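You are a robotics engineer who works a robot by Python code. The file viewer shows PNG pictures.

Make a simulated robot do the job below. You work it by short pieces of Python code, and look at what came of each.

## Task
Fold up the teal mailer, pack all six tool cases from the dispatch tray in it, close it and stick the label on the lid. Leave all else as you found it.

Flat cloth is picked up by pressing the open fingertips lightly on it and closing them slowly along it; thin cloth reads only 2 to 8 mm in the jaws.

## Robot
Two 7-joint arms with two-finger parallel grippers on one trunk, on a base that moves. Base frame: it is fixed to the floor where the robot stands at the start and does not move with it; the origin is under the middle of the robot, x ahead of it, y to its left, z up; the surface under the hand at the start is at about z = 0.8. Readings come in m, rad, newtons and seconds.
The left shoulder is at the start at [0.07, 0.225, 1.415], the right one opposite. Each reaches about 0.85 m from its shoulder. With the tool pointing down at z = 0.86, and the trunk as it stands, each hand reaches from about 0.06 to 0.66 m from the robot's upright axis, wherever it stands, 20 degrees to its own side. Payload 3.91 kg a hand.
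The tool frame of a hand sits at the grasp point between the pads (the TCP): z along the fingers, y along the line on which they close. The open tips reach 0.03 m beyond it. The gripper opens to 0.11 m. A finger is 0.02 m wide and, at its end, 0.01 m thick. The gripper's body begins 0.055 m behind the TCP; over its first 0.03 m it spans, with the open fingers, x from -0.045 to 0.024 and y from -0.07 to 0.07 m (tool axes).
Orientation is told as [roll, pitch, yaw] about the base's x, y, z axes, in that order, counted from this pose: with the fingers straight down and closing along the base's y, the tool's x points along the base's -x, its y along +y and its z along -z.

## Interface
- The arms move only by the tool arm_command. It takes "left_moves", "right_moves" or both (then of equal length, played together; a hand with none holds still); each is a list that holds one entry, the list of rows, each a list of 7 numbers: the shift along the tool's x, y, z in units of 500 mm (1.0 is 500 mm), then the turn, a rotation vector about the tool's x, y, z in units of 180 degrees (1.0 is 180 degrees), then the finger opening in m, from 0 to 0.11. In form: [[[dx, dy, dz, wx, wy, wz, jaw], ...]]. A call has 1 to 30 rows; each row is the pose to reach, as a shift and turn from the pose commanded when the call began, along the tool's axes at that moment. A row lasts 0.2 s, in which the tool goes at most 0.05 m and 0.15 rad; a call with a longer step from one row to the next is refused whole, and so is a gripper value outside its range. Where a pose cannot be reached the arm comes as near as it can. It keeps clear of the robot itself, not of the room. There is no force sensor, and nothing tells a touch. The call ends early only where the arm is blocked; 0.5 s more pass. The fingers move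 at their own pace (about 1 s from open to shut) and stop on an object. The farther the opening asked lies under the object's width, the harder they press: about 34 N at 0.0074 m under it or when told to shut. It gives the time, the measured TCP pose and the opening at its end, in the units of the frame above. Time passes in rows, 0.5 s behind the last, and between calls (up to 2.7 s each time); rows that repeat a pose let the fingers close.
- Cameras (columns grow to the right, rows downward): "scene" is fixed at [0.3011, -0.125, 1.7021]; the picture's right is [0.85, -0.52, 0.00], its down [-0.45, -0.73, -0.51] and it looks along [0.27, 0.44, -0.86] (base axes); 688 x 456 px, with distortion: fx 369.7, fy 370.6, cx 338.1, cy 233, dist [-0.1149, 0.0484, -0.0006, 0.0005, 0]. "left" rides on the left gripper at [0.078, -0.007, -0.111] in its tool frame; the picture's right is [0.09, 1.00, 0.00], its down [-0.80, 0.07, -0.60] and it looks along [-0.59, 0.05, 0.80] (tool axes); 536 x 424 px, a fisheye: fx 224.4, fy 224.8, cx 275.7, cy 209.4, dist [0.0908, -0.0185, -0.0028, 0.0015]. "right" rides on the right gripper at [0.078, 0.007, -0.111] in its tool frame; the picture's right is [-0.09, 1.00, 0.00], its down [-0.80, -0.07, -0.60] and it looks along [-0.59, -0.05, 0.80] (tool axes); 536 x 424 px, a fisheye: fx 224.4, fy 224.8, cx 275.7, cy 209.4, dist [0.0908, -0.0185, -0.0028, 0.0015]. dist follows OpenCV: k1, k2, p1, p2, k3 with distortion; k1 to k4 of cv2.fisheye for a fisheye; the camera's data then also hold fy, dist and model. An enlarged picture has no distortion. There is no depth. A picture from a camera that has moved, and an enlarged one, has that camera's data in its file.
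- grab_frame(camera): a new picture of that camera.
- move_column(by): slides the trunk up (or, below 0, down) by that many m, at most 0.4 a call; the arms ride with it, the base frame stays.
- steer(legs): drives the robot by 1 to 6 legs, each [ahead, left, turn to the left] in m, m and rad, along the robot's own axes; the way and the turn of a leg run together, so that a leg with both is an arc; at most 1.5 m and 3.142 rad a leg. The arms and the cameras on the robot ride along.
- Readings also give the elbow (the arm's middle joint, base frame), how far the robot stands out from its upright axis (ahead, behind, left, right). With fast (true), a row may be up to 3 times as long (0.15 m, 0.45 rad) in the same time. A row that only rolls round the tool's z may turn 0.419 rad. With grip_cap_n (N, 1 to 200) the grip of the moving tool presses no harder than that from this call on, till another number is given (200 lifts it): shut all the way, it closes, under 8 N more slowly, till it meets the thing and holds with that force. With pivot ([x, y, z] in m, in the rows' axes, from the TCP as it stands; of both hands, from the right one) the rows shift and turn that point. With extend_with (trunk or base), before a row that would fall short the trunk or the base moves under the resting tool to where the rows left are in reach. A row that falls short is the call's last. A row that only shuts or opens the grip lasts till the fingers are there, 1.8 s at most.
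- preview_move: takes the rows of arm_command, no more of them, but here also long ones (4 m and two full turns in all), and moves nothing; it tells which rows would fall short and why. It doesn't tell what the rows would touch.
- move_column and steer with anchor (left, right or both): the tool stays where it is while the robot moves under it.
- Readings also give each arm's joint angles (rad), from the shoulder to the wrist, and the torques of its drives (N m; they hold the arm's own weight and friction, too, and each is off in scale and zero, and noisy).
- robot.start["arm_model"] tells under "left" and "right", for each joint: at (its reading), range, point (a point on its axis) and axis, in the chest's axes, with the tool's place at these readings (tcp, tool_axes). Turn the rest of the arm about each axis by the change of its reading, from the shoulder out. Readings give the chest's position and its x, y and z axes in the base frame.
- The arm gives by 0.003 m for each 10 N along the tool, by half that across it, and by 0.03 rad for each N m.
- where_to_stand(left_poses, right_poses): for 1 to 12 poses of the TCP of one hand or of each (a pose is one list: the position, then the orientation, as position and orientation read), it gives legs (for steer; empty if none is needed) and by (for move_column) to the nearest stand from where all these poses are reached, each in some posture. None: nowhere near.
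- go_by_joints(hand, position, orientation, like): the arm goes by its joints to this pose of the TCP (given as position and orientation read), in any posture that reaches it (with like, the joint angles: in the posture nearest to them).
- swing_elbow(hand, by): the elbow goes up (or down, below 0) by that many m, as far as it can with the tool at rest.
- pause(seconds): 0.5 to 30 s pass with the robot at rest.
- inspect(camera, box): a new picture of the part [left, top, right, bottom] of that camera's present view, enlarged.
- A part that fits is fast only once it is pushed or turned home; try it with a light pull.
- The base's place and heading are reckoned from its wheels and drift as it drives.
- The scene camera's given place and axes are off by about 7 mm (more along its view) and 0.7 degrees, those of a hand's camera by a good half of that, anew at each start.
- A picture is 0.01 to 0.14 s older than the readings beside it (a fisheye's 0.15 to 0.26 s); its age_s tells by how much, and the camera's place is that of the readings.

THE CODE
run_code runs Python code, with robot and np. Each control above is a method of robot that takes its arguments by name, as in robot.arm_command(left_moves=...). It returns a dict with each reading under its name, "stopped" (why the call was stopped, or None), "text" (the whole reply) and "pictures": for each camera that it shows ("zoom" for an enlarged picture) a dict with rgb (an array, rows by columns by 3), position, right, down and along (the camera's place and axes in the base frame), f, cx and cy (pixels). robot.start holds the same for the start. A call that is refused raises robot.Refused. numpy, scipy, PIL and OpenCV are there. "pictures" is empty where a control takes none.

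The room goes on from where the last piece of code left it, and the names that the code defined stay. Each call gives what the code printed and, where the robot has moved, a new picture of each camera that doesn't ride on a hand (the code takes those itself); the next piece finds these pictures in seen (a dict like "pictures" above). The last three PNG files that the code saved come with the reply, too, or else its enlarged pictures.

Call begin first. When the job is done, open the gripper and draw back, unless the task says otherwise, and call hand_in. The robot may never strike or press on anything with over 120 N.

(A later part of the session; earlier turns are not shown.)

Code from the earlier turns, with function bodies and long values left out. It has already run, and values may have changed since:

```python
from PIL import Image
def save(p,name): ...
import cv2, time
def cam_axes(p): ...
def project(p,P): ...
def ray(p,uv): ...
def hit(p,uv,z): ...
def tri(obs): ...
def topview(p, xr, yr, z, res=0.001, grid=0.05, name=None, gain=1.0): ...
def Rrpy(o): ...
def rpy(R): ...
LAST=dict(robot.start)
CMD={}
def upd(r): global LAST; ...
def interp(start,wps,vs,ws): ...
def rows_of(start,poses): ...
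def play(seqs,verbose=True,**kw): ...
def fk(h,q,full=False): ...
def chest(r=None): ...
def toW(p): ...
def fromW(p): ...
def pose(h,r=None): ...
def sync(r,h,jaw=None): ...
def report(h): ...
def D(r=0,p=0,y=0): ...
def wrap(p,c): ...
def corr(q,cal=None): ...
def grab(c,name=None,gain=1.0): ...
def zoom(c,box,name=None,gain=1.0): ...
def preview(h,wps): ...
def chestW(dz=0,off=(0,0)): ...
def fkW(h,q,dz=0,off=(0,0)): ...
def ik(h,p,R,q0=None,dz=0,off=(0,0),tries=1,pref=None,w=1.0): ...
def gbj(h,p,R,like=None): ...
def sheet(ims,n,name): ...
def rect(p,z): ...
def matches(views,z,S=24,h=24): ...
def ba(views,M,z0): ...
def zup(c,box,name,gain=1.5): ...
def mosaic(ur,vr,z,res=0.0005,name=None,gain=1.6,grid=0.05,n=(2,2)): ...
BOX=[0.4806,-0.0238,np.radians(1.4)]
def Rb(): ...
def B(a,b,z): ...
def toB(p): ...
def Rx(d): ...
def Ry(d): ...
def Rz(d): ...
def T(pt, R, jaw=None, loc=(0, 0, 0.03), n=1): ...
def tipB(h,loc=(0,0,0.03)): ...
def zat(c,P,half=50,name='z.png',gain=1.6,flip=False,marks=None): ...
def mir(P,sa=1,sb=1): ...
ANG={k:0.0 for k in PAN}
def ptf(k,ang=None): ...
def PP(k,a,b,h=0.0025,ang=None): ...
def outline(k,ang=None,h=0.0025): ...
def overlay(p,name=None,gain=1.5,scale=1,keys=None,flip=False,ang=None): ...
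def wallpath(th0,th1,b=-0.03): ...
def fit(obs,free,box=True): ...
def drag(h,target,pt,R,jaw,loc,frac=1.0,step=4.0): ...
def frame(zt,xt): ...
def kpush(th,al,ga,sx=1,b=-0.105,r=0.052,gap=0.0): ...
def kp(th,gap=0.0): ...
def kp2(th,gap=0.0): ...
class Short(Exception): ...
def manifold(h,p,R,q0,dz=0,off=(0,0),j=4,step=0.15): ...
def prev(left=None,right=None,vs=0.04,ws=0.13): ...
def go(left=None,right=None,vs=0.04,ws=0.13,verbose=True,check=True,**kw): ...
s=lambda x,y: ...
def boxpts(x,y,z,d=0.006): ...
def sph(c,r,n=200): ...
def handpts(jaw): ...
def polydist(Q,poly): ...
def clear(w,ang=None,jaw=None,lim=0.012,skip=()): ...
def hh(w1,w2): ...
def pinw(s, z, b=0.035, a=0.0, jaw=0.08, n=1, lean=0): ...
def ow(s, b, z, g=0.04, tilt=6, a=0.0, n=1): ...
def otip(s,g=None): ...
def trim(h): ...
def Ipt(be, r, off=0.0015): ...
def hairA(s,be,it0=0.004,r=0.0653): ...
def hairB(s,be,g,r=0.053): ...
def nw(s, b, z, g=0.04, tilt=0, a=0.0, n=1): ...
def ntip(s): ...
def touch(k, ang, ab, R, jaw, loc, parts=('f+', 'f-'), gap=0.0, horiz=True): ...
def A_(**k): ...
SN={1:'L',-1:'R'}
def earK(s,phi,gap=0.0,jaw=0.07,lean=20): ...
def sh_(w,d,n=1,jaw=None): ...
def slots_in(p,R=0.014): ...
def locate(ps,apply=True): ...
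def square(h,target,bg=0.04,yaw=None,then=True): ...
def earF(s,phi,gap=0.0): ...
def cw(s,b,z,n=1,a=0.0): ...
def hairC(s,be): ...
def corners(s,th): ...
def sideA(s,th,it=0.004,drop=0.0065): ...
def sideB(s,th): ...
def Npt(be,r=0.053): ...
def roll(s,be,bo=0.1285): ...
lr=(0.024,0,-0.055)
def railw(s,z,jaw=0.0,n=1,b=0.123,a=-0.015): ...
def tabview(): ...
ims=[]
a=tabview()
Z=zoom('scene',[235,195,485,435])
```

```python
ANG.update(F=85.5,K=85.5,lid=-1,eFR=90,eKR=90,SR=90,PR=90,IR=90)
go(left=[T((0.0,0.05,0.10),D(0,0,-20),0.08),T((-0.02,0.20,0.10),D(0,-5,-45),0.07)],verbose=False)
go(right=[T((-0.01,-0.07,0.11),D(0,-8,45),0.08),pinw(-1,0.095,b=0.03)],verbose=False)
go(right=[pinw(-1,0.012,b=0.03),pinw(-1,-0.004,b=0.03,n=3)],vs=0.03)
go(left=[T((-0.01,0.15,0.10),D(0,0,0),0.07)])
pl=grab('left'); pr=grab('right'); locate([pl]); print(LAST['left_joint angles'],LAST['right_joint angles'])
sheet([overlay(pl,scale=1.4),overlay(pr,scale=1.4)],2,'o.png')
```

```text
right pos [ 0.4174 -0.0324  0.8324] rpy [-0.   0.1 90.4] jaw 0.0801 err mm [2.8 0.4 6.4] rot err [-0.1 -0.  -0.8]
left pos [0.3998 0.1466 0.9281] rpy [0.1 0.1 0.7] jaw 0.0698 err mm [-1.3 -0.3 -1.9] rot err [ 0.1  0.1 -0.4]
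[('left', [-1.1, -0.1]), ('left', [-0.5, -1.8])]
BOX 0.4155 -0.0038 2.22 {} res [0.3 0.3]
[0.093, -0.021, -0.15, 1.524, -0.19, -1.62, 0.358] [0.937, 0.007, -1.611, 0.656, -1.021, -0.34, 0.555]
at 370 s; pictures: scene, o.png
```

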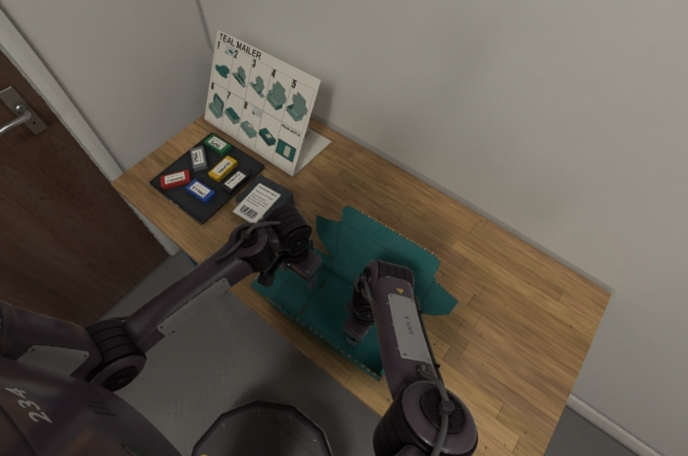

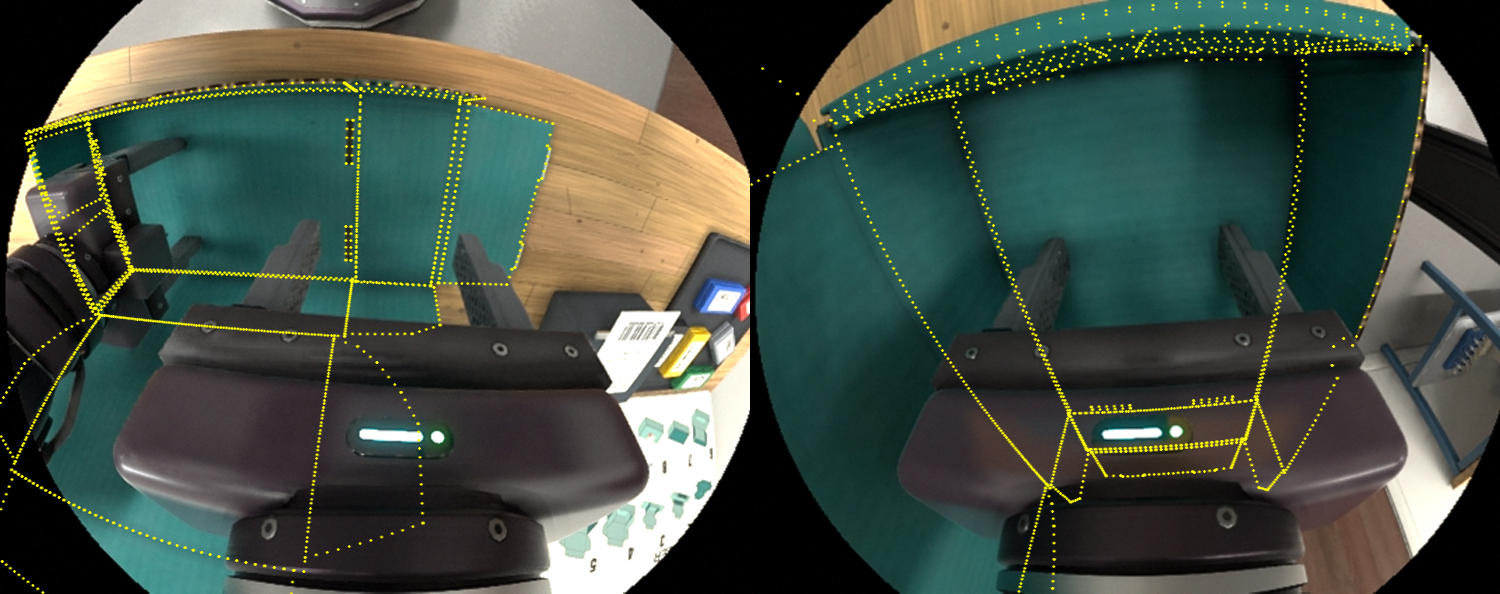

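```python
BOX[:]=[0.4147,-0.0038,np.radians(1.8)]
def earK(s,phi,gap=0.0,jaw=0.07,lean=20):
    k='eK'+SN[s]; R=Rx(-s*np.interp(phi,[0,50],[6,0]))@Ry(-lean)@D(0,0,-90*s); far=s
    r=np.interp(phi,[0,40,90],[0.072,0.062,0.052])
    return touch(k,A_(**{k:phi}),(0.082+0.036,s*(0.1232+r)),R,jaw,(0,far*jaw/2,0.03),parts=('f+' if far>0 else 'f-',),gap=gap)
wp=(*CMD['right'],)
for phi in (0,20,45,90,133):
    w=earK(1,phi); print('K',phi,clear(w,A_(eKL=phi)),hh(w,wp))
w=earK(1,0,0.008)
app=[sh_(w,(-0.02,0.025,0.075)),sh_(w,(0,0.025,0.065)),sh_(w,(0,0.004,0.045)),w]
for x in app: print(clear(x))
print(prev(left=app+[earK(1,p) for p in range(0,134,7)]))
go(left=app[:1]); go(left=app[1:],vs=0.02); print(LAST['left_joint angles'])
a=overlay(grab('left'),scale=1.2); Z=zat('scene',B(0.06,0.17,0.05),50,None); b=overlay(Z)
Image.fromarray(np.hstack([a[:b.shape[0]],b])).save('o.png')
```

```text
K 0 rail/WL:6 f+/eKL:1 f-/table:9 f-/SL:6 f-/PL:6 f-/IL:6 141
K 20 f+/eKL:0 f-/table:11 f-/SL:8 f-/PL:8 f-/IL:10 132
K 45 f+/eKL:0 f-/SL:10 113
K 90 f+/eKL:0 f-/base:11 f-/SL:11 73
K 133 f+/eKL:0 f-/base:10 37


rail/WL:8
rail/WL:6 f+/eKL:8 f-/table:9 f-/SL:6 f-/PL:6 f-/IL:6
(True, 'every row is in reach', 37)
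left pos [0.4484 0.2195 0.9286] rpy [ 19.5  -6.  -88.4] jaw 0.0698 err mm [-0.7  0.2  0.4] rot err [ 0.   0.5 -0.2]
left pos [0.47   0.1956 0.8506] rpy [ 19.5  -6.  -88.4] jaw 0.0698 err mm [ 0.1  0.7 -2.6] rot err [ 0.   0.5 -0.2]
[0.25, 0.333, -0.4, 1.196, -0.538, -0.855, -0.625]
at 375 s; pictures: scene, o.png
```

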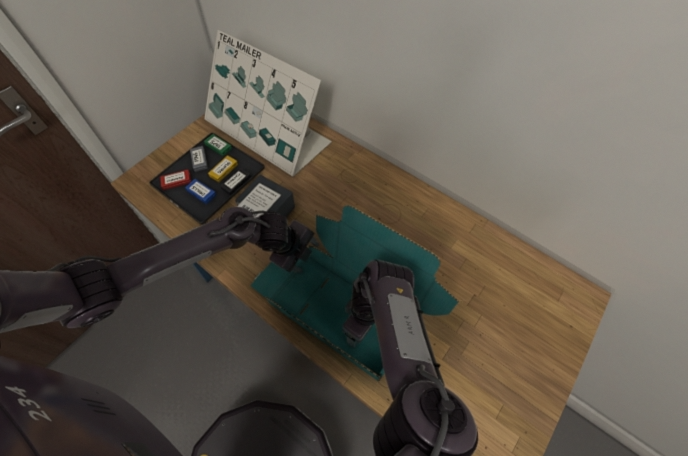

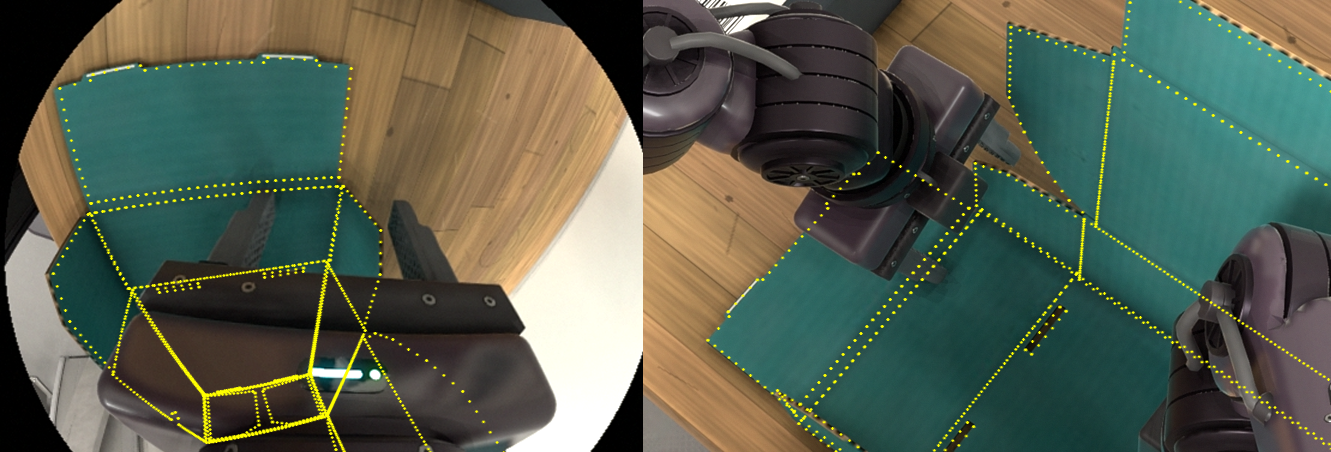

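```python
trim('left')
go(left=[earK(1,p) for p in range(0,29,4)]); ANG['eKL']=28
pl=grab('left'); a=overlay(pl); t0=tipB('right'); print(t0)
e=np.linalg.norm(pose('left')[0]-CMD['left'][0])
if e<0.004:
    go(left=[earK(1,p) for p in list(range(35,134,7))+[135]]); ANG['eKL']=133; b=overlay(grab('left'))
    go(left=[earK(1,p) for p in range(126,62,-9)]); robot.pause(seconds=0.5); ANG['eKL']=90; pl=grab('left'); c=overlay(pl); locate([pl],False)
    sheet([a,b,c],3,'o.png')
else: sheet([a],1,'o.png')
```

```text
left pos [0.433  0.1843 0.8569] rpy [ 20.2  -2.8 -87.9] jaw 0.0699 err mm [ 0.1 -0.8  1.3] rot err [-0.1 -0.2  0.3]
[ 0.0019 -0.0286  0.0024]
left pos [0.4058 0.0916 0.857 ] rpy [ 20.3   0.1 -88.1] jaw 0.0698 err mm [-0.4 -1.3  0.7] rot err [ 0.1 -0.3  0.1]
left pos [0.4048 0.1586 0.8584] rpy [ 20.5  -0.1 -88.2] jaw 0.0698 err mm [-2.3  0.   1.1] rot err [-0.  -0.5 -0. ]
[]
at 383 s; pictures: scene, o.png
```

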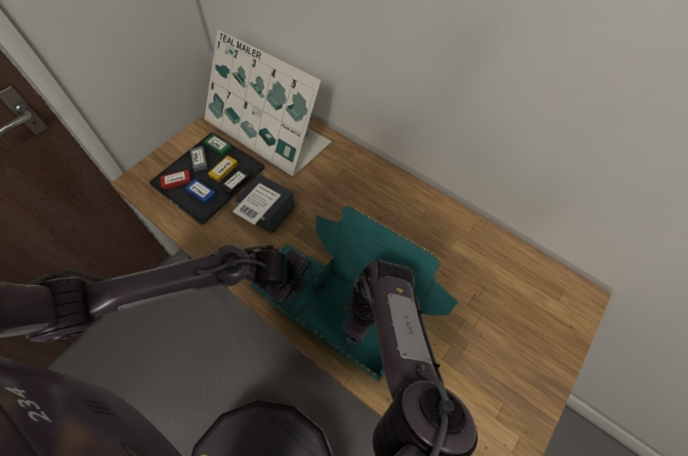

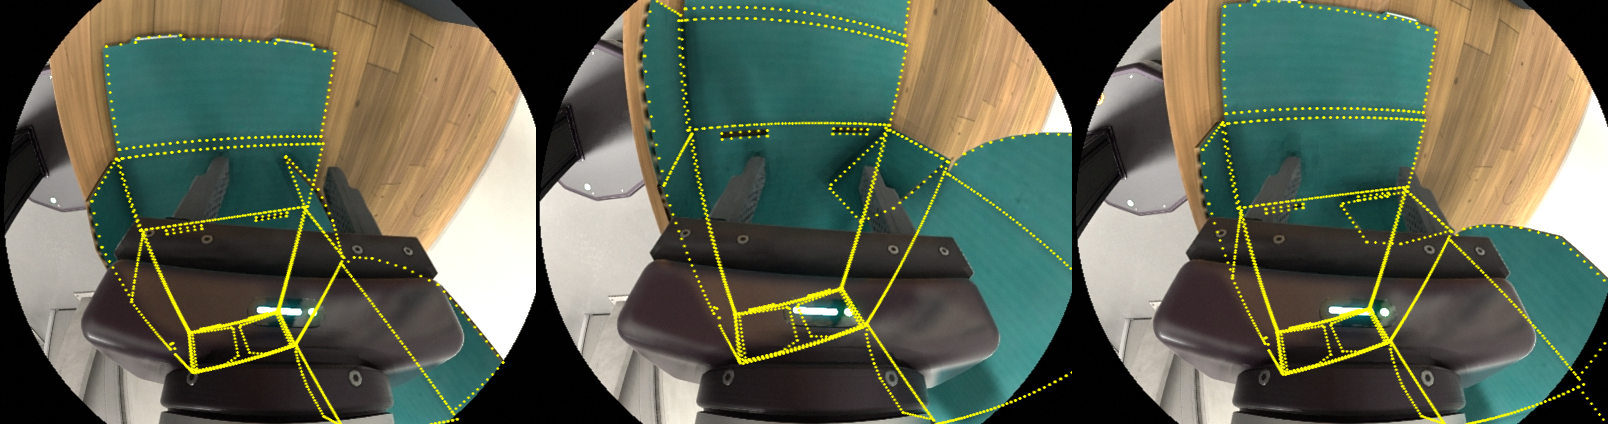

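```python
p,R=pose('left'); w=earF(1,0,0.01)
path=[(p+[-0.015,0.015,0.075],None,None),sh_(w,(0.03,0,0.088)),sh_(w,(0,0,0.075)),w]
print([clear(x) for x in interp(CMD['left'],path,0.03,0.2)], hh(earF(1,135),CMD['right']))
go(left=path[:3]); go(left=path[3:],vs=0.025); trim('left')
go(left=[earF(1,p) for p in range(0,29,4)]); ANG['eFL']=28
a=overlay(grab('left')); print(tipB('right'))
e=np.linalg.norm(pose('left')[0]-CMD['left'][0])
sheet([a],1,'o.png')
```

```text
['', '', '', '', '', '', '', '', 'f+/eFL:10', 'f+/eFL:9', 'f+/eFL:10'] 30
left pos [0.2958 0.1684 0.922 ] rpy [  8.3   0.1 -88.4] jaw 0.0396 err mm [-1.2 -1.4  0.2] rot err [ 0.1 -0.3 -0.2]
left pos [0.2956 0.1698 0.8474] rpy [  8.4  -0.3 -88.3] jaw 0.0001 err mm [-1.4 -0.   0.6] rot err [-0.3 -0.4 -0.1]
left pos [0.3309 0.1713 0.8487] rpy [  8.    0.5 -88.4] jaw 0.0001 err mm [-0.3 -1.7 -0.1] rot err [ 0.5 -0.  -0.2]
[ 0.002  -0.0286  0.0024]
at 388 s; pictures: scene, o.png
```

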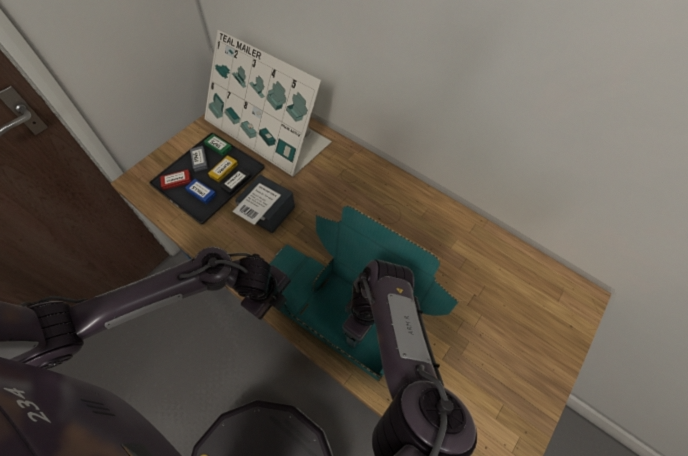

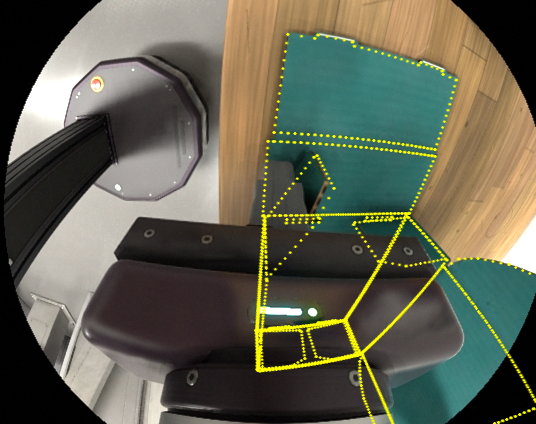

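```python
go(left=[earF(1,p) for p in list(range(35,134,7))+[135]]); ANG['eFL']=133; a=overlay(grab('left'))
go(left=[earF(1,p) for p in range(126,62,-9)]); robot.pause(seconds=0.5); ANG['eFL']=90
kw=dict(g=0.07,tilt=2.4)
w=earF(1,63); go(left=[sh_(w,(0,0,0.08)),ow(1,0.22,0.10,**kw)]); pl=grab('left'); locate([pl],False)
Z=zat('left',B(0,0.15,0.03),90,None); b=overlay(Z,gain=1.8)
go(left=[ow(1,0.281,0.09,**kw),ow(1,0.281,0.012,**kw)],vs=0.03); trim('left')
go(left=[ow(1,0.279,0.003,n=2,**kw),ow(1,0.277,-0.001,n=2,**kw)]); print(otip(1),LAST['left_grip_width'],LAST['left_joint angles'])
Z=zat('left',B(0,0.27,0),35,None); c=overlay(Z,gain=1.8)
sheet([b,c],2,'o.png')
```

```text
left pos [0.378  0.0927 0.8504] rpy [ -0.2   0.6 -88.3] jaw 0.0001 err mm [-0.9  0.1  0.1] rot err [ 0.6  0.2 -0.1]
left pos [0.3628 0.1572 0.85  ] rpy [  7.2   0.1 -88.1] jaw 0.0001 err mm [-0.2  0.3 -0.7] rot err [0.1 0.2 0.1]
left pos [0.4091 0.1826 0.933 ] rpy [-2.1  0.2  2.1] jaw 0.0695 err mm [0.3 0.2 1.6] rot err [0.3 0.2 0.3]
[]
left pos [0.407  0.2417 0.8445] rpy [-2.1  0.1  1.9] jaw 0.0695 err mm [ 0.1 -1.6  1.1] rot err [0.3 0.1 0.1]
left pos [0.4073 0.242  0.8326] rpy [-2.2 -0.2  1.8] jaw 0.0699 err mm [0.2 2.6 2.2] rot err [ 0.2 -0.2  0. ]
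[0.0004 0.2796 0.0013] 0.0699 [0.143, 0.012, 0.093, 1.192, -0.162, -1.33, 0.099]
at 402 s; pictures: scene, o.png
```

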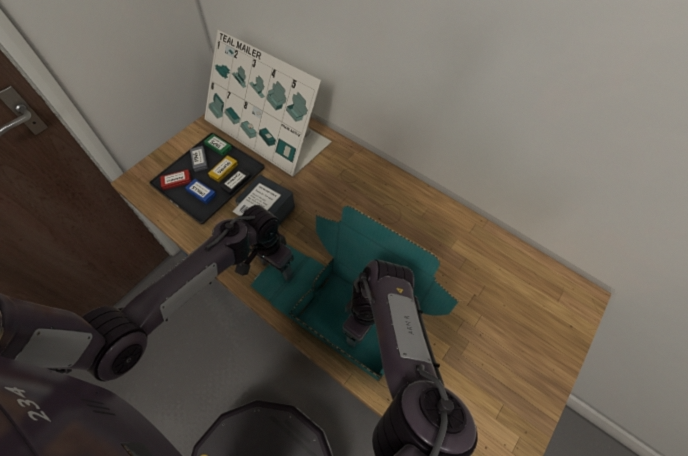

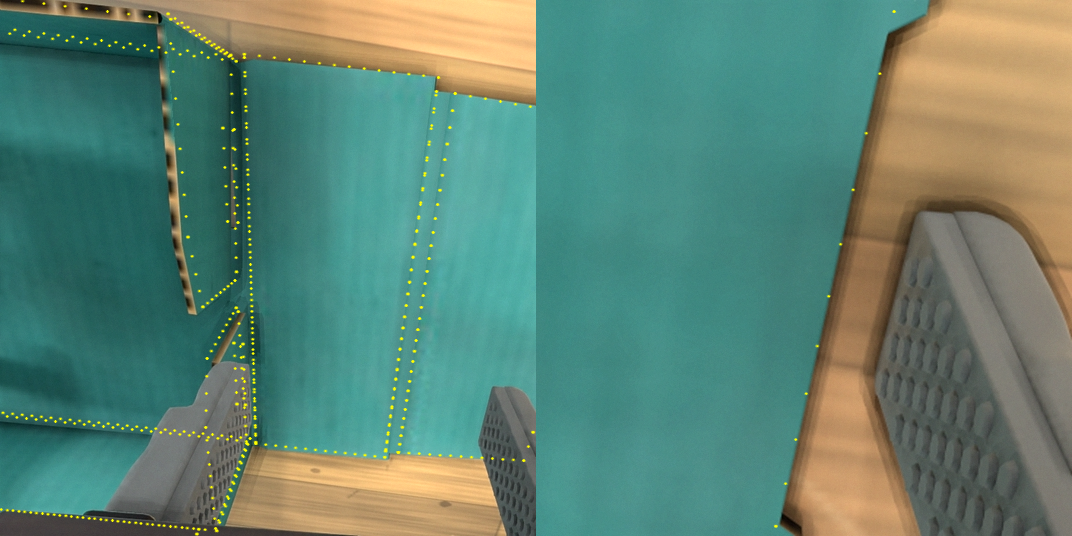

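```python
ANG['eKL']=88; ANG['eFL']=91
for b,zz in ((0.272,0.0),(0.2685,-0.0005)):
    go(left=[ow(1,b,zz,n=2,**kw)],verbose=False,check=False); t=otip(1); print(b,zz,t,LAST['left_grip_width'])
rL=min(0.0695,t[1]-0.2045); print(rL)
ims=[]
for rng in ((2,5,9,13,17),(21,25,29,33),(37,41,45,49)):
    go(left=[hairA(1,b,0.0045,rL) for b in rng],verbose=False,check=False); t=otip(1); print(rng[-1],t,Ipt(rng[-1],rL),LAST['left_grip_width'])
    ANG['PL']=ANG['IL']=rng[-1]/2; ims.append(overlay(grab('left'))[:300,60:500])
sheet(ims,3,'o.png')
```

```text
0.272 0.0 [0.0009 0.2743 0.0009] 0.07
0.2685 -0.0005 [0.0022 0.272  0.0003] 0.07
0.0674826934900902
17 [0.0014 0.2718 0.0193] [0.2694 0.0208] 0.0708
33 [0.0003 0.2642 0.0369] [0.2616 0.039 ] 0.0707
49 [-0.0004  0.2471  0.0491] [0.2493 0.0543] 0.0695
at 407 s; pictures: scene, o.png
```

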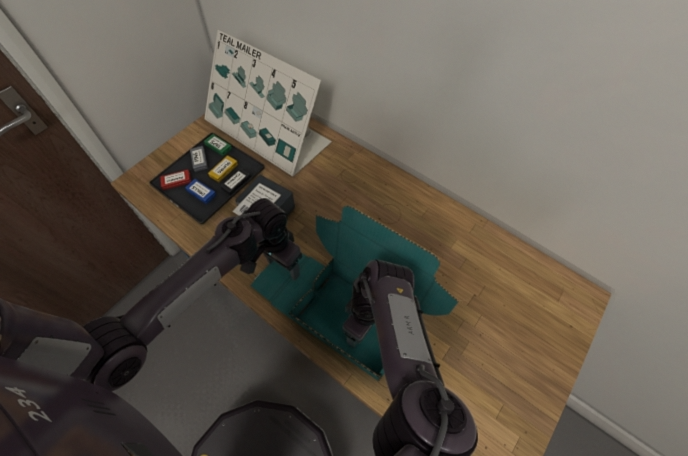

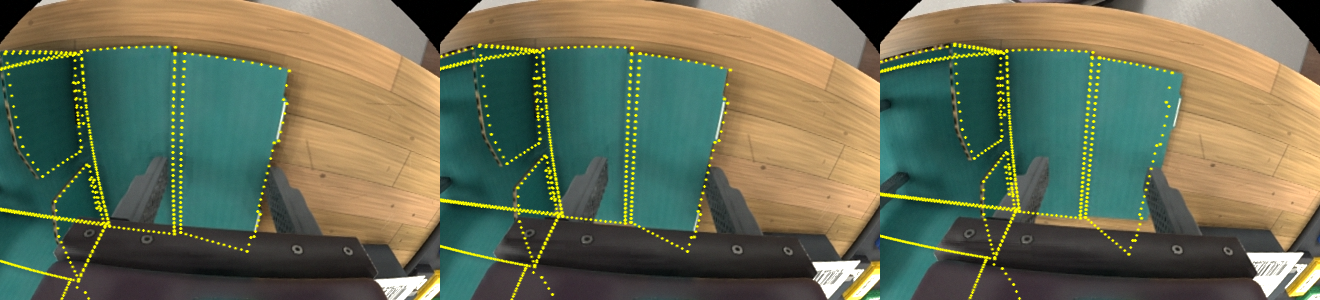

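```python
ANG['PL']=ANG['IL']=0
go(left=[ow(1,0.281,0.045,**kw),ow(1,0.281,0.012,**kw)],vs=0.03,verbose=False); trim('left')
go(left=[ow(1,0.279,0.003,n=2,**kw),ow(1,0.276,-0.001,n=2,**kw)],verbose=False); print(otip(1))
Z=zat('left',B(0,0.27,0),35,None); c=overlay(Z,gain=1.8)
go(left=[ow(1,0.271,-0.0005,n=2,**kw),ow(1,0.2675,-0.0005,n=2,**kw)],verbose=False); print(otip(1),LAST['left_grip_width'])
go(left=[hairA(1,b,0.0045,0.0675) for b in (2,6,12,18,24,30,36,42,48,54,60,66,72,78)],verbose=False,check=False); print(otip(1),LAST['left_grip_width'])
ANG['PL']=ANG['IL']=39
Image.fromarray(np.hstack([c[:424],overlay(grab('left'))])).save('o.png')
```

```text
[-0.0005  0.2773  0.0016]
[-0.0001  0.2717  0.0012] 0.0698
[-0.0008  0.2209  0.0636] 0.0697
at 414 s; pictures: scene, o.png
```

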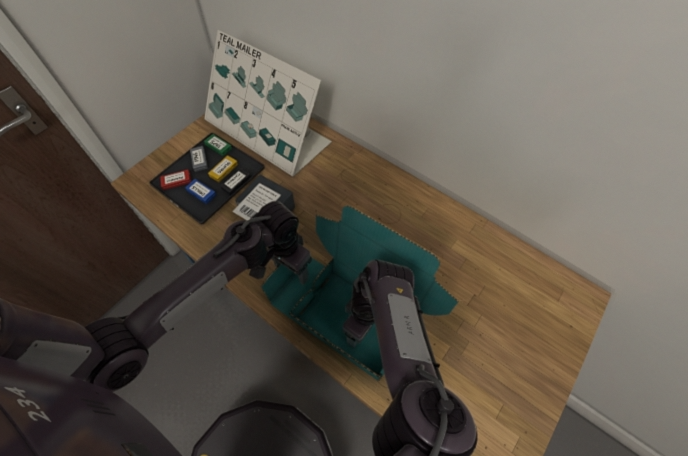

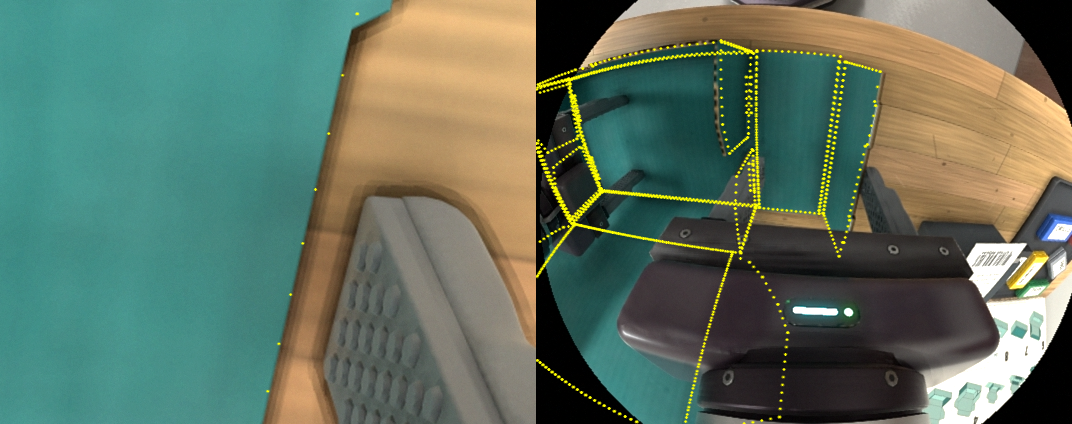

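```python
go(left=[hairB(1,b,g) for b,g in zip((80,84,88,92,97,102,108,113,118),(0.06,0.05,0.04,0.03,0.025,0.025,0.025,0.025,0.025))],verbose=False); print(otip(1))
go(left=[hairB(1,b,0.025) for b in (105,90,75)]+[ow(1,0.252,0.055,g=0.025,tilt=1.5,n=2),ow(1,0.252,0.095,g=0.025,tilt=1.5)],verbose=False)
go(left=[cw(1,0.255,0.095,4)],verbose=False); ANG['PL']=ANG['IL']=30; a=overlay(grab('left'))
go(left=[cw(1,0.258,0.04)],verbose=False,vs=0.03); trim('left')
go(left=[hairC(1,b) for b in list(np.arange(51,182,5))+[184,184]]); print(tipB('left'))
ANG['PL']=ANG['IL']=91; b=overlay(grab('left'))
go(left=[hairC(1,b_) for b_ in np.arange(175,99,-8)]+[cw(1,0.215,0.06)]); robot.pause(seconds=0.5)
ANG['PL']=ANG['IL']=55; pl=grab('left'); sheet([a,b,overlay(pl)],3,'o.png')
```

```text
[-0.0004  0.1781  0.0552]
left pos [0.4094 0.15   0.8391] rpy [-0.2  0.   1.9] jaw 0.0008 err mm [-0.4 -0.4  2.8] rot err [-0.2 -0.   0.1]
[-0.0004  0.1538  0.0091]
left pos [0.4075 0.2224 0.8888] rpy [-0.3  0.   1.9] jaw 0.001 err mm [-0.1  1.3 -1.2] rot err [-0.3 -0.   0.1]
at 430 s; pictures: scene, o.png
```

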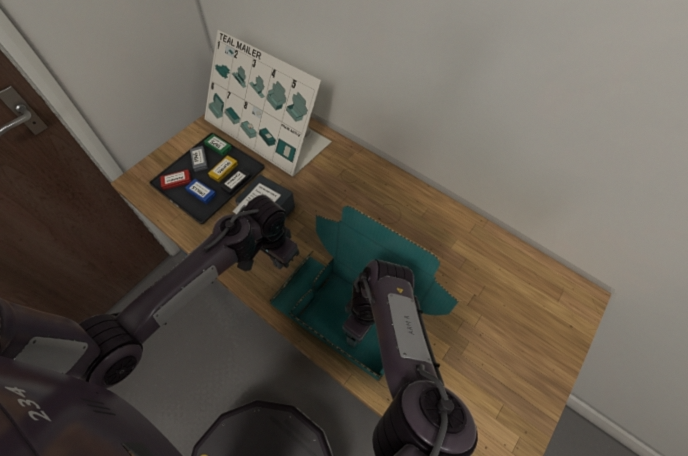

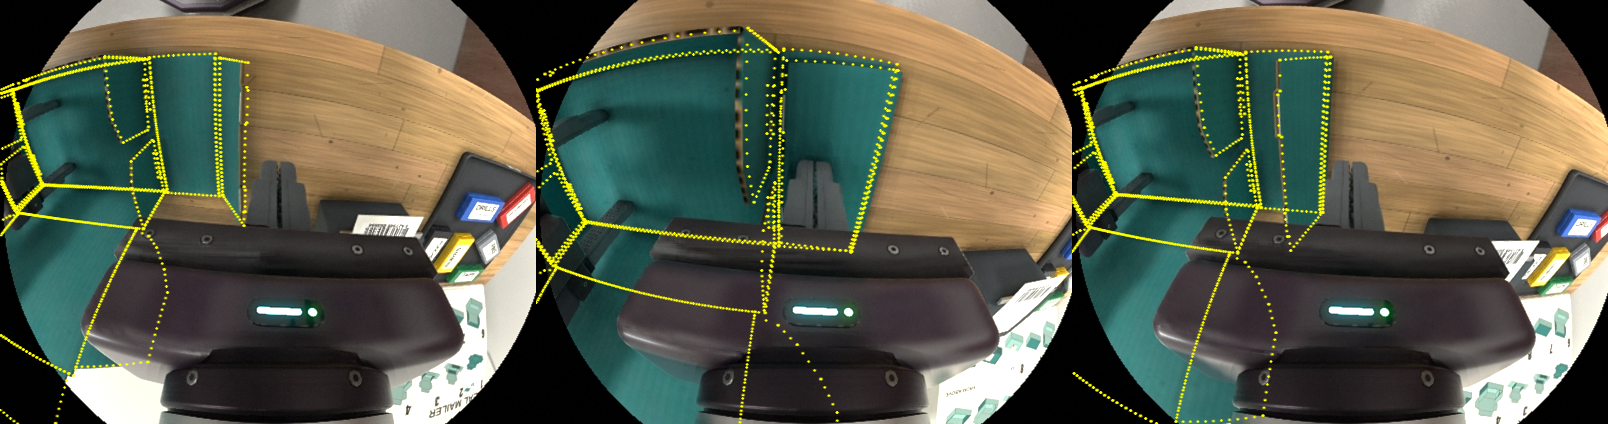

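```python
kw=dict(g=0.108,tilt=1.5)
go(right=[pinw(-1,0.012,b=0.03,n=2),pinw(-1,0.012,b=0.066),pinw(-1,-0.005,b=0.066,n=3)],left=[cw(1,0.215,0.10),ow(1,0.214,0.10,n=5,**kw)])
go(left=[ow(1,0.214,0.012,**kw)],vs=0.03,verbose=False); trim('left')
go(left=[ow(1,0.211,0.0005,n=2,**kw)]); print(otip(1))
Z=zat('left',B(0,0.2,0),35,None); c=overlay(Z,gain=1.8)
for b in (0.204,0.200):
    go(left=[ow(1,b,0.0,n=2,**kw)],verbose=False,check=False); print(otip(1),LAST['left_grip_width'])
Z=zat('left',B(0,0.2,0),35,None); sheet([c,overlay(Z,gain=1.8)],2,'o.png')
```

```text
left pos [0.4112 0.1571 0.9335] rpy [-1.7  0.   1.9] jaw 0.1082 err mm [1.5 0.2 2.1] rot err [-0.2 -0.   0.1]
right pos [ 0.4176 -0.0687  0.832 ] rpy [ 0.1  0.1 90.9] jaw 0.08 err mm [0.8 1.1 7. ] rot err [-0.1  0.1 -0.9]
left pos [0.4077 0.1531 0.8322] rpy [-1.5  0.   1.9] jaw 0.1081 err mm [-2.1 -0.9  0.3] rot err [-0.  -0.   0.1]
[-0.0022  0.2102  0.0008]
[-0.0015  0.2047 -0.0007] 0.1086
[-0.0016  0.2045 -0.0005] 0.1091
at 436 s; pictures: scene, o.png
```

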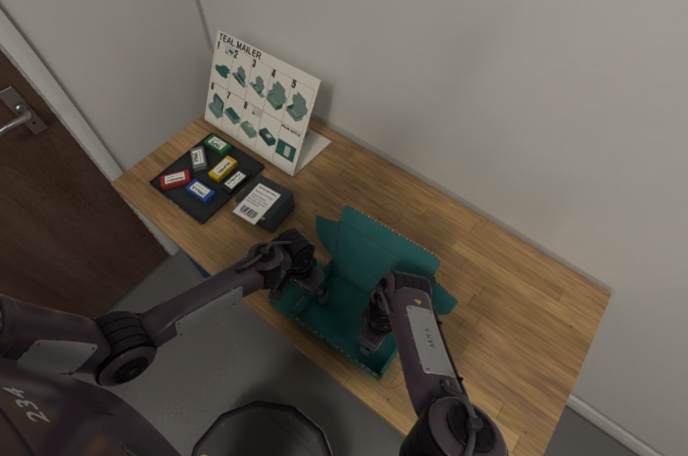

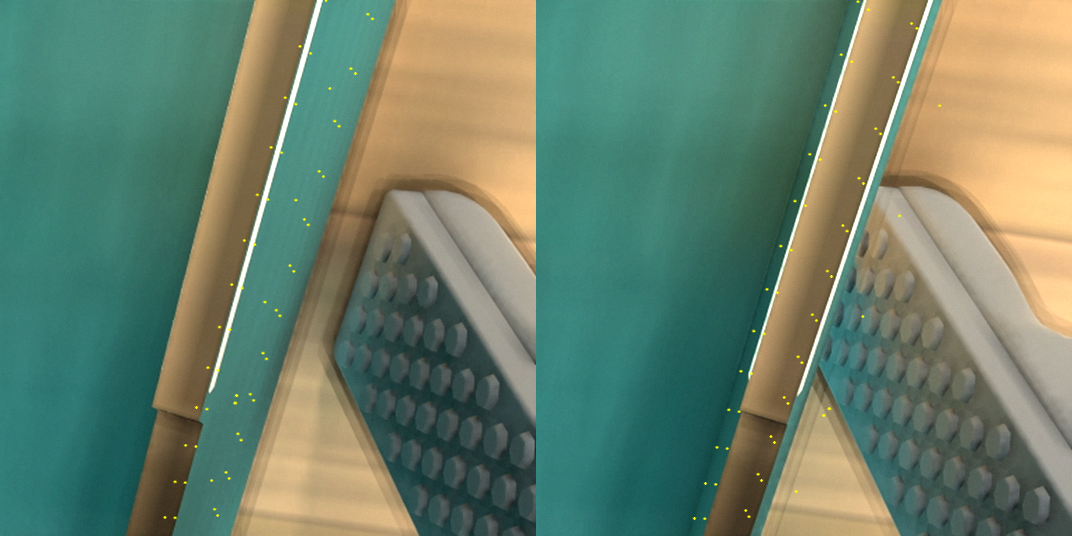

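```python
BOX[1]+=0.0015
ims=[]
go(left=[sideA(1,b) for b in (1,4,9,14,19,24,29,34,39,44)]+[sideB(1,b) for b in (49,54,59,64,70)],verbose=False); print(otip(1),corners(1,70)[0],LAST['left_grip_width'],tipB('right'))
ANG['SL']=70; ims.append(overlay(grab('left'),scale=1.4))
if LAST['left_grip_width']>0.1082:
    go(left=[sideB(1,b) for b in (74,78,82,86,89,89)],verbose=False); print(otip(1),LAST['left_grip_width'],tipB('right'))
    ANG['SL']=89; ims.append(overlay(grab('left'),scale=1.4))
sheet(ims,2,'o.png')
```

```text
[-0.003   0.15    0.0584] [0.152  0.0675] 0.1085 [ 0.001  -0.0666  0.002 ]
[-0.0023  0.1268  0.0585] 0.1084 [ 0.001  -0.0666  0.002 ]
at 440 s; pictures: scene, o.png
```

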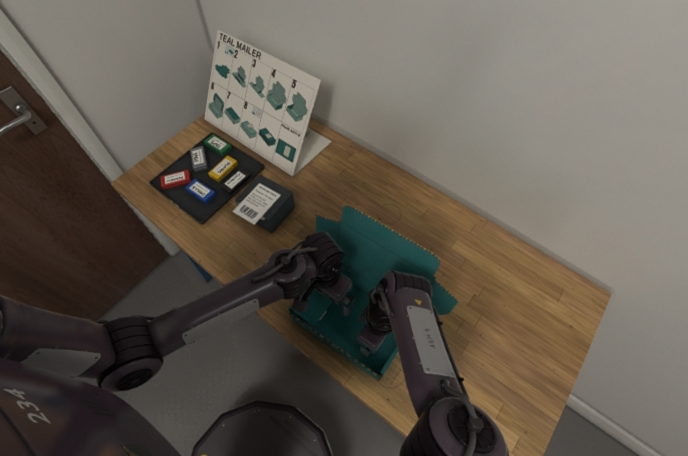

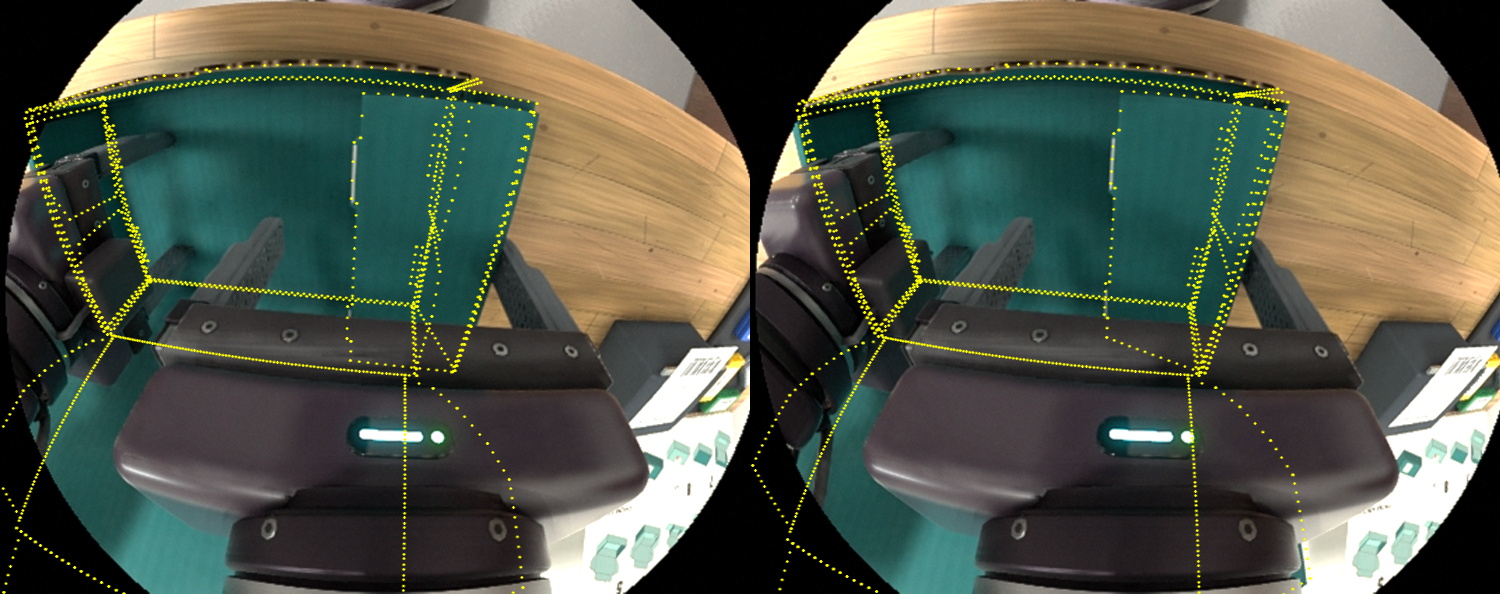

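```python
go(left=[ow(1,0.129,0.066,g=0.108,tilt=1.5,n=2)]+[ow(1,0.129,0.066,g=g,tilt=1.5) for g in (0.10,0.09,0.08,0.072,0.065,0.059,0.059)],verbose=False,grip_cap_n=34); print(otip(1),ntip(1))
go(left=[roll(1,b,0.129) for b in (114,122,130,137,143,149,155,161,161)],verbose=False); print(otip(1),ntip(1),LAST['left_grip_width'])
ANG['PL']=ANG['IL']=80; ANG['SL']=90; a=overlay(grab('left'))
go(left=[ow(1,0.129,0.022,g=g,tilt=0,n=3) for g in (0.02,0.014)],verbose=False); print(otip(1),ntip(1),LAST['left_grip_width'])
ANG['PL']=ANG['IL']=88
go(right=[pinw(-1,0.03,b=0.066),T((0.0,-0.05,0.03),D(0,0,20),0.08),T((0.0,-0.05,0.008),D(0,0,20),0.08),T((0.0,-0.05,-0.003),D(0,0,20),0.08,n=3)]); print(LAST['right_joint angles'])
def tabview(): 
    Z=zat('right',B(-0.04,0.118,0.006),18,None,2.2); return cv2.resize(Z['im'],(424,424))
Image.fromarray(np.hstack([a,overlay(grab('right')),tabview()])).save('o.png')
```

```text
[-0.0027  0.1271  0.0662] [-0.0027  0.0677  0.0674]
[-0.0024  0.1254  0.023 ] [-0.0025  0.0979  0.0228] 0.0275
[-0.0026  0.1247  0.0214] [-0.0027  0.1102  0.0214] 0.0145
right pos [ 0.419  -0.0506  0.8334] rpy [-0.1 -0.1 21.3] jaw 0.0796 err mm [2.8 1.7 6.4] rot err [-0.  -0.1 -0.5]
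[0.81, 0.089, -1.271, 0.71, -1.031, -0.604, 1.527]
at 449 s; pictures: scene, o.png
```

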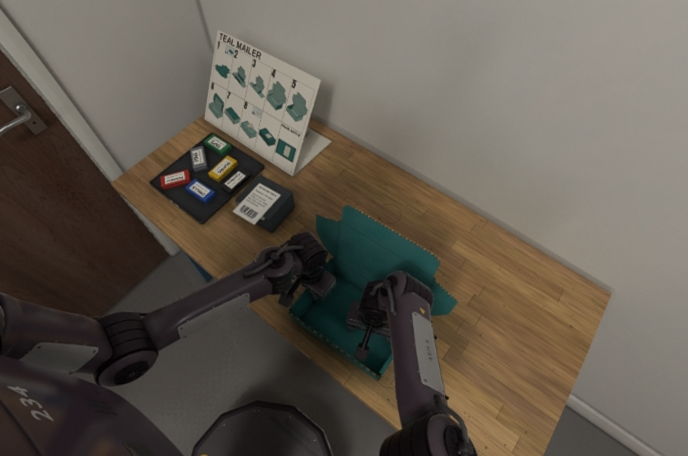

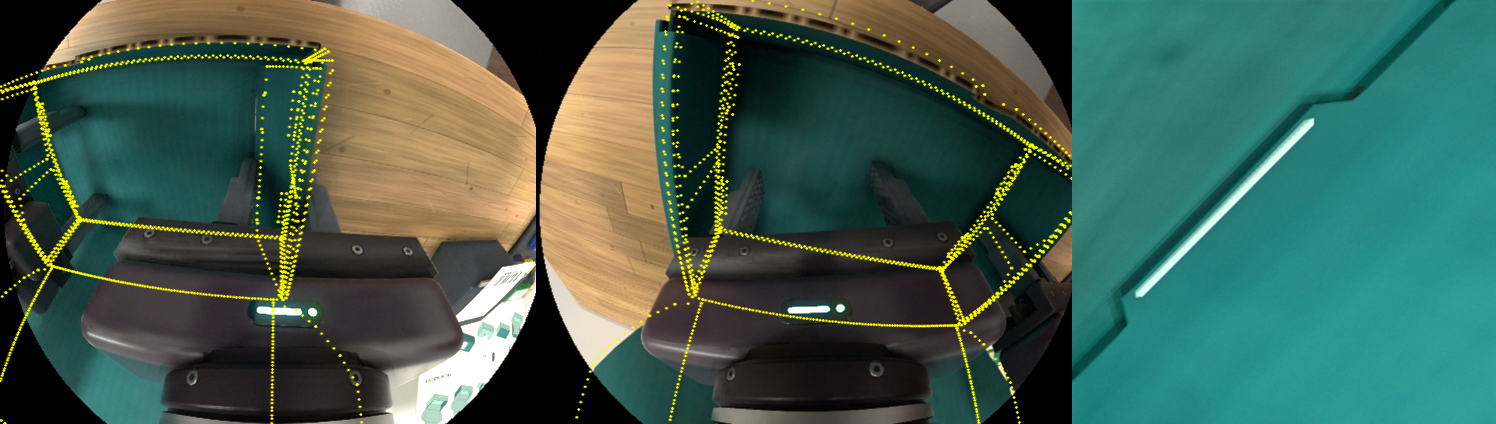

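```python
go(left=[T((0,0.1235,0.022),D(),0.014,n=2),railw(1,0.088,0.014,n=8,b=0.1235)]); print(tipB('left',lr),LAST['left_joint angles'])
go(left=[railw(1,0.088,0.0,n=8,b=0.1235)],grip_cap_n=6); print(tipB('left',lr))
ims=[tabview()]
for zz in (0.078,0.071,0.066,0.062):
    go(left=[railw(1,zz,0.0,n=2,b=0.1235)],verbose=False,check=False); print(zz,tipB('left',lr),LAST['left_grip_width'],LAST['left_joint torques'][3]); ims.append(tabview())
sheet(ims,3,'o.png')
```

```text
left pos [0.4418 0.1185 0.8526] rpy [ -0.3 -31.6   1.8] jaw 0.0145 err mm [-3.5 -3.7 -1.5] rot err [-0.3  0.4 -0.2]
[-0.0184  0.1202  0.0868] [0.04, 0.143, -0.513, 1.351, 0.213, -0.831, 0.389]
left pos [0.4415 0.1198 0.8527] rpy [ -0.3 -31.6   1.7] jaw 0.0119 err mm [-3.8 -2.4 -1.4] rot err [-0.3  0.4 -0.3]
[-0.0186  0.1216  0.0869]
0.078 [-0.0163  0.122   0.0801] 0.0112 7.41
0.071 [-0.0153  0.1216  0.0761] 0.0102 4.82
0.066 [-0.0155  0.1224  0.0742] 0.0101 1.85
0.062 [-0.0146  0.1228  0.0725] 0.0103 1.15
at 458 s; pictures: scene, o.png
```

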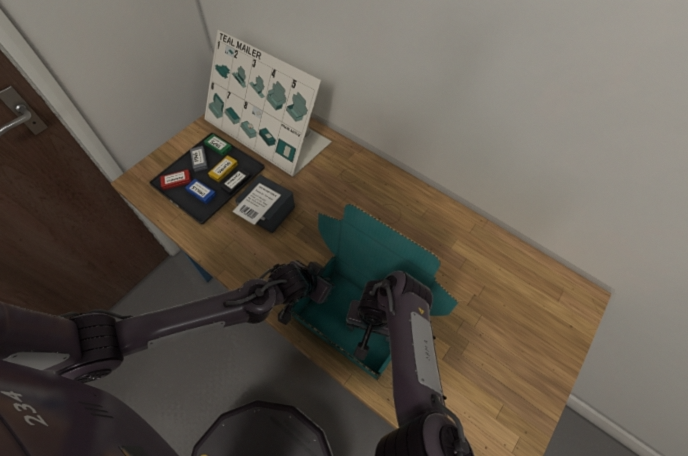

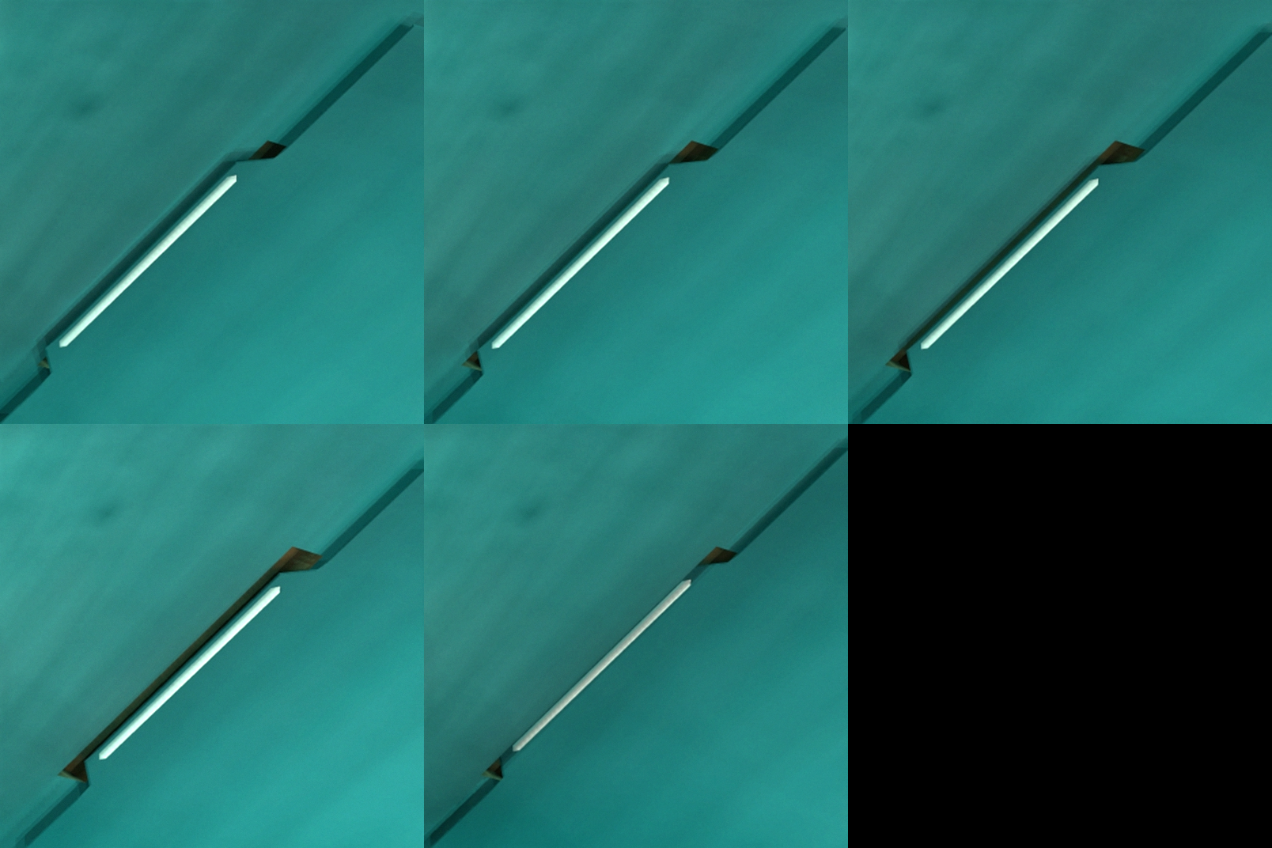

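```python
ims=[]
go(left=[railw(1,0.058,0.0,n=3,b=0.1235)],verbose=False,check=False); print(tipB('left',lr),LAST['left_grip_width'],LAST['left_joint torques'][3]); ims.append(tabview())
go(left=[railw(1,0.060,0.02,n=3,b=0.1235)],verbose=False,check=False)
go(left=[railw(1,0.07,0.02,n=2,b=0.1235),railw(1,0.088,0.02,n=3,b=0.1235),railw(1,0.088,0.05,n=3,b=0.1235),railw(1,0.15,0.05,a=-0.04)],verbose=False,grip_cap_n=20); robot.pause(seconds=1); ims.append(tabview())
ANG.update(PL=90,IL=90,SL=90,eKL=90,eFL=90)
go(left=[([0.36,0.27,0.96],D(0,-20,0),0.06)],right=[T((0.0,-0.05,0.11),D(0,0,20),0.08),([0.33,-0.27,0.95],D(0,-20,0),0.08)])
sheet(ims,2,'o.png')
Z=zoom('scene',[265,195,475,395]); overlay(Z,'z1.png',scale=1.5); save(Z,'z2.png')
```

```text
[-0.0161  0.1222  0.072 ] 0.0101 -1.78
left pos [0.3581 0.2656 0.9601] rpy [ -0.  -20.2  -0.2] jaw 0.0603 err mm [-1.9 -4.4  0.1] rot err [-0.  -0.2 -0.2]
right pos [ 0.3295 -0.2696  0.9482] rpy [ -0.1 -20.1  -0.3] jaw 0.0799 err mm [-0.5  0.4 -1.8] rot err [-0.1 -0.1 -0.3]
at 470 s; pictures: scene, o.png, z1.png, z2.png
```

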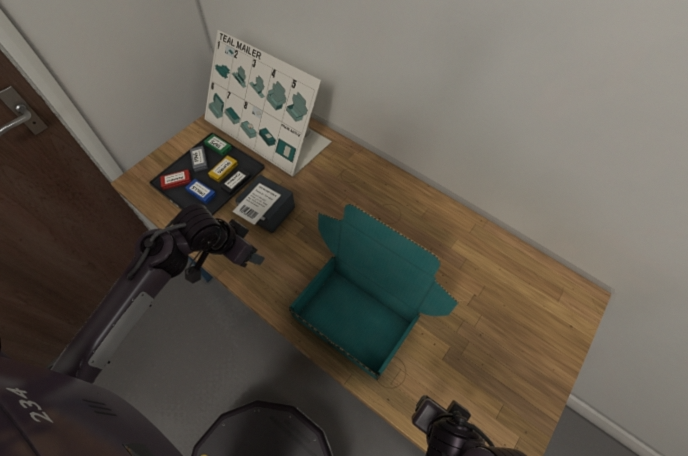

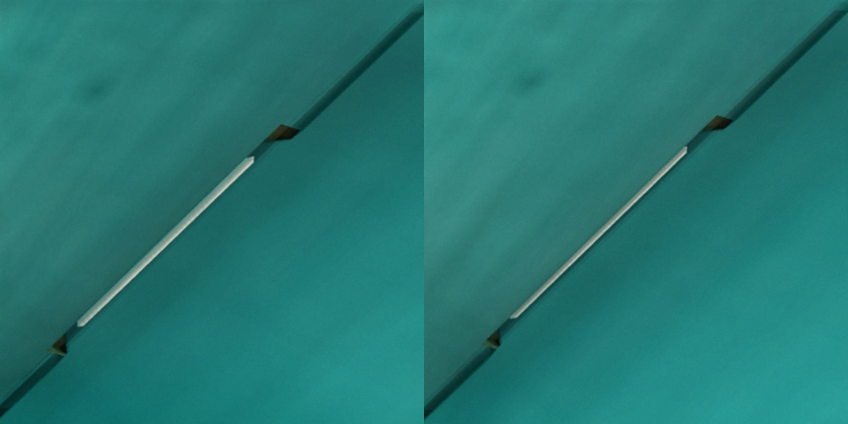

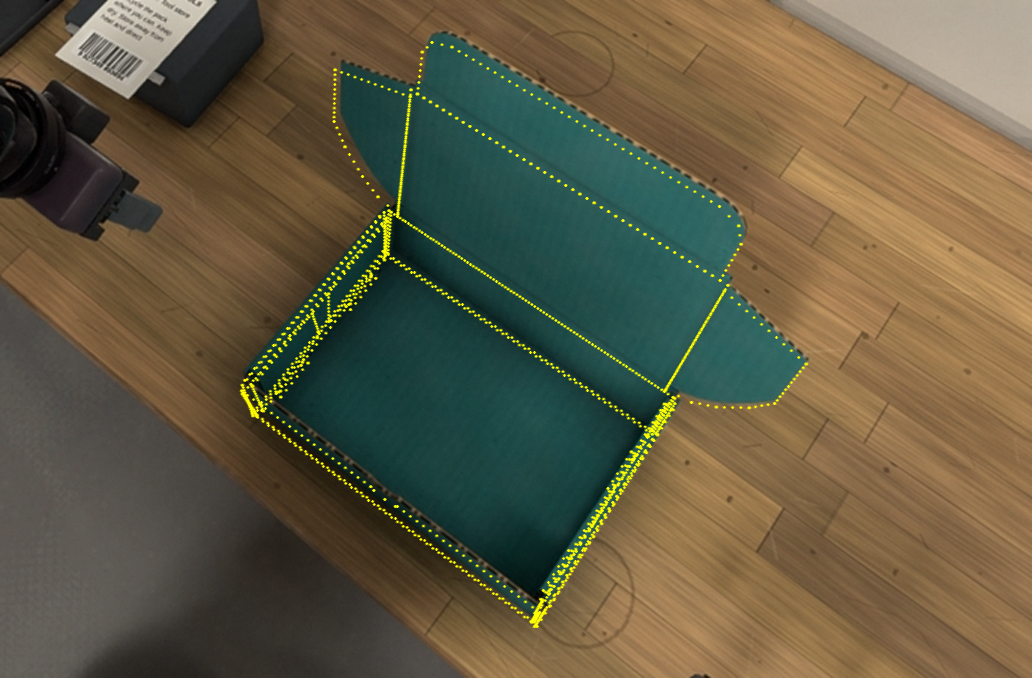

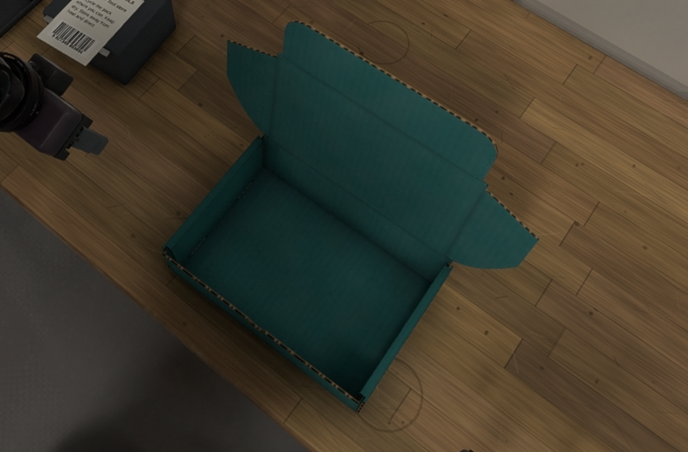

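```python
go(left=[([0.33,0.16,0.96],D(0,-15,0),0.06)],verbose=False)
mosaic((0.33,0.78),(0.25,0.80),0.825,name='top.png',n=(2,2),gain=1.4);
Zt=zoom('scene',[140,120,305,240],'z1.png',1.5)
```

```text
at 471 s; pictures: scene, top.png, z1.png
```

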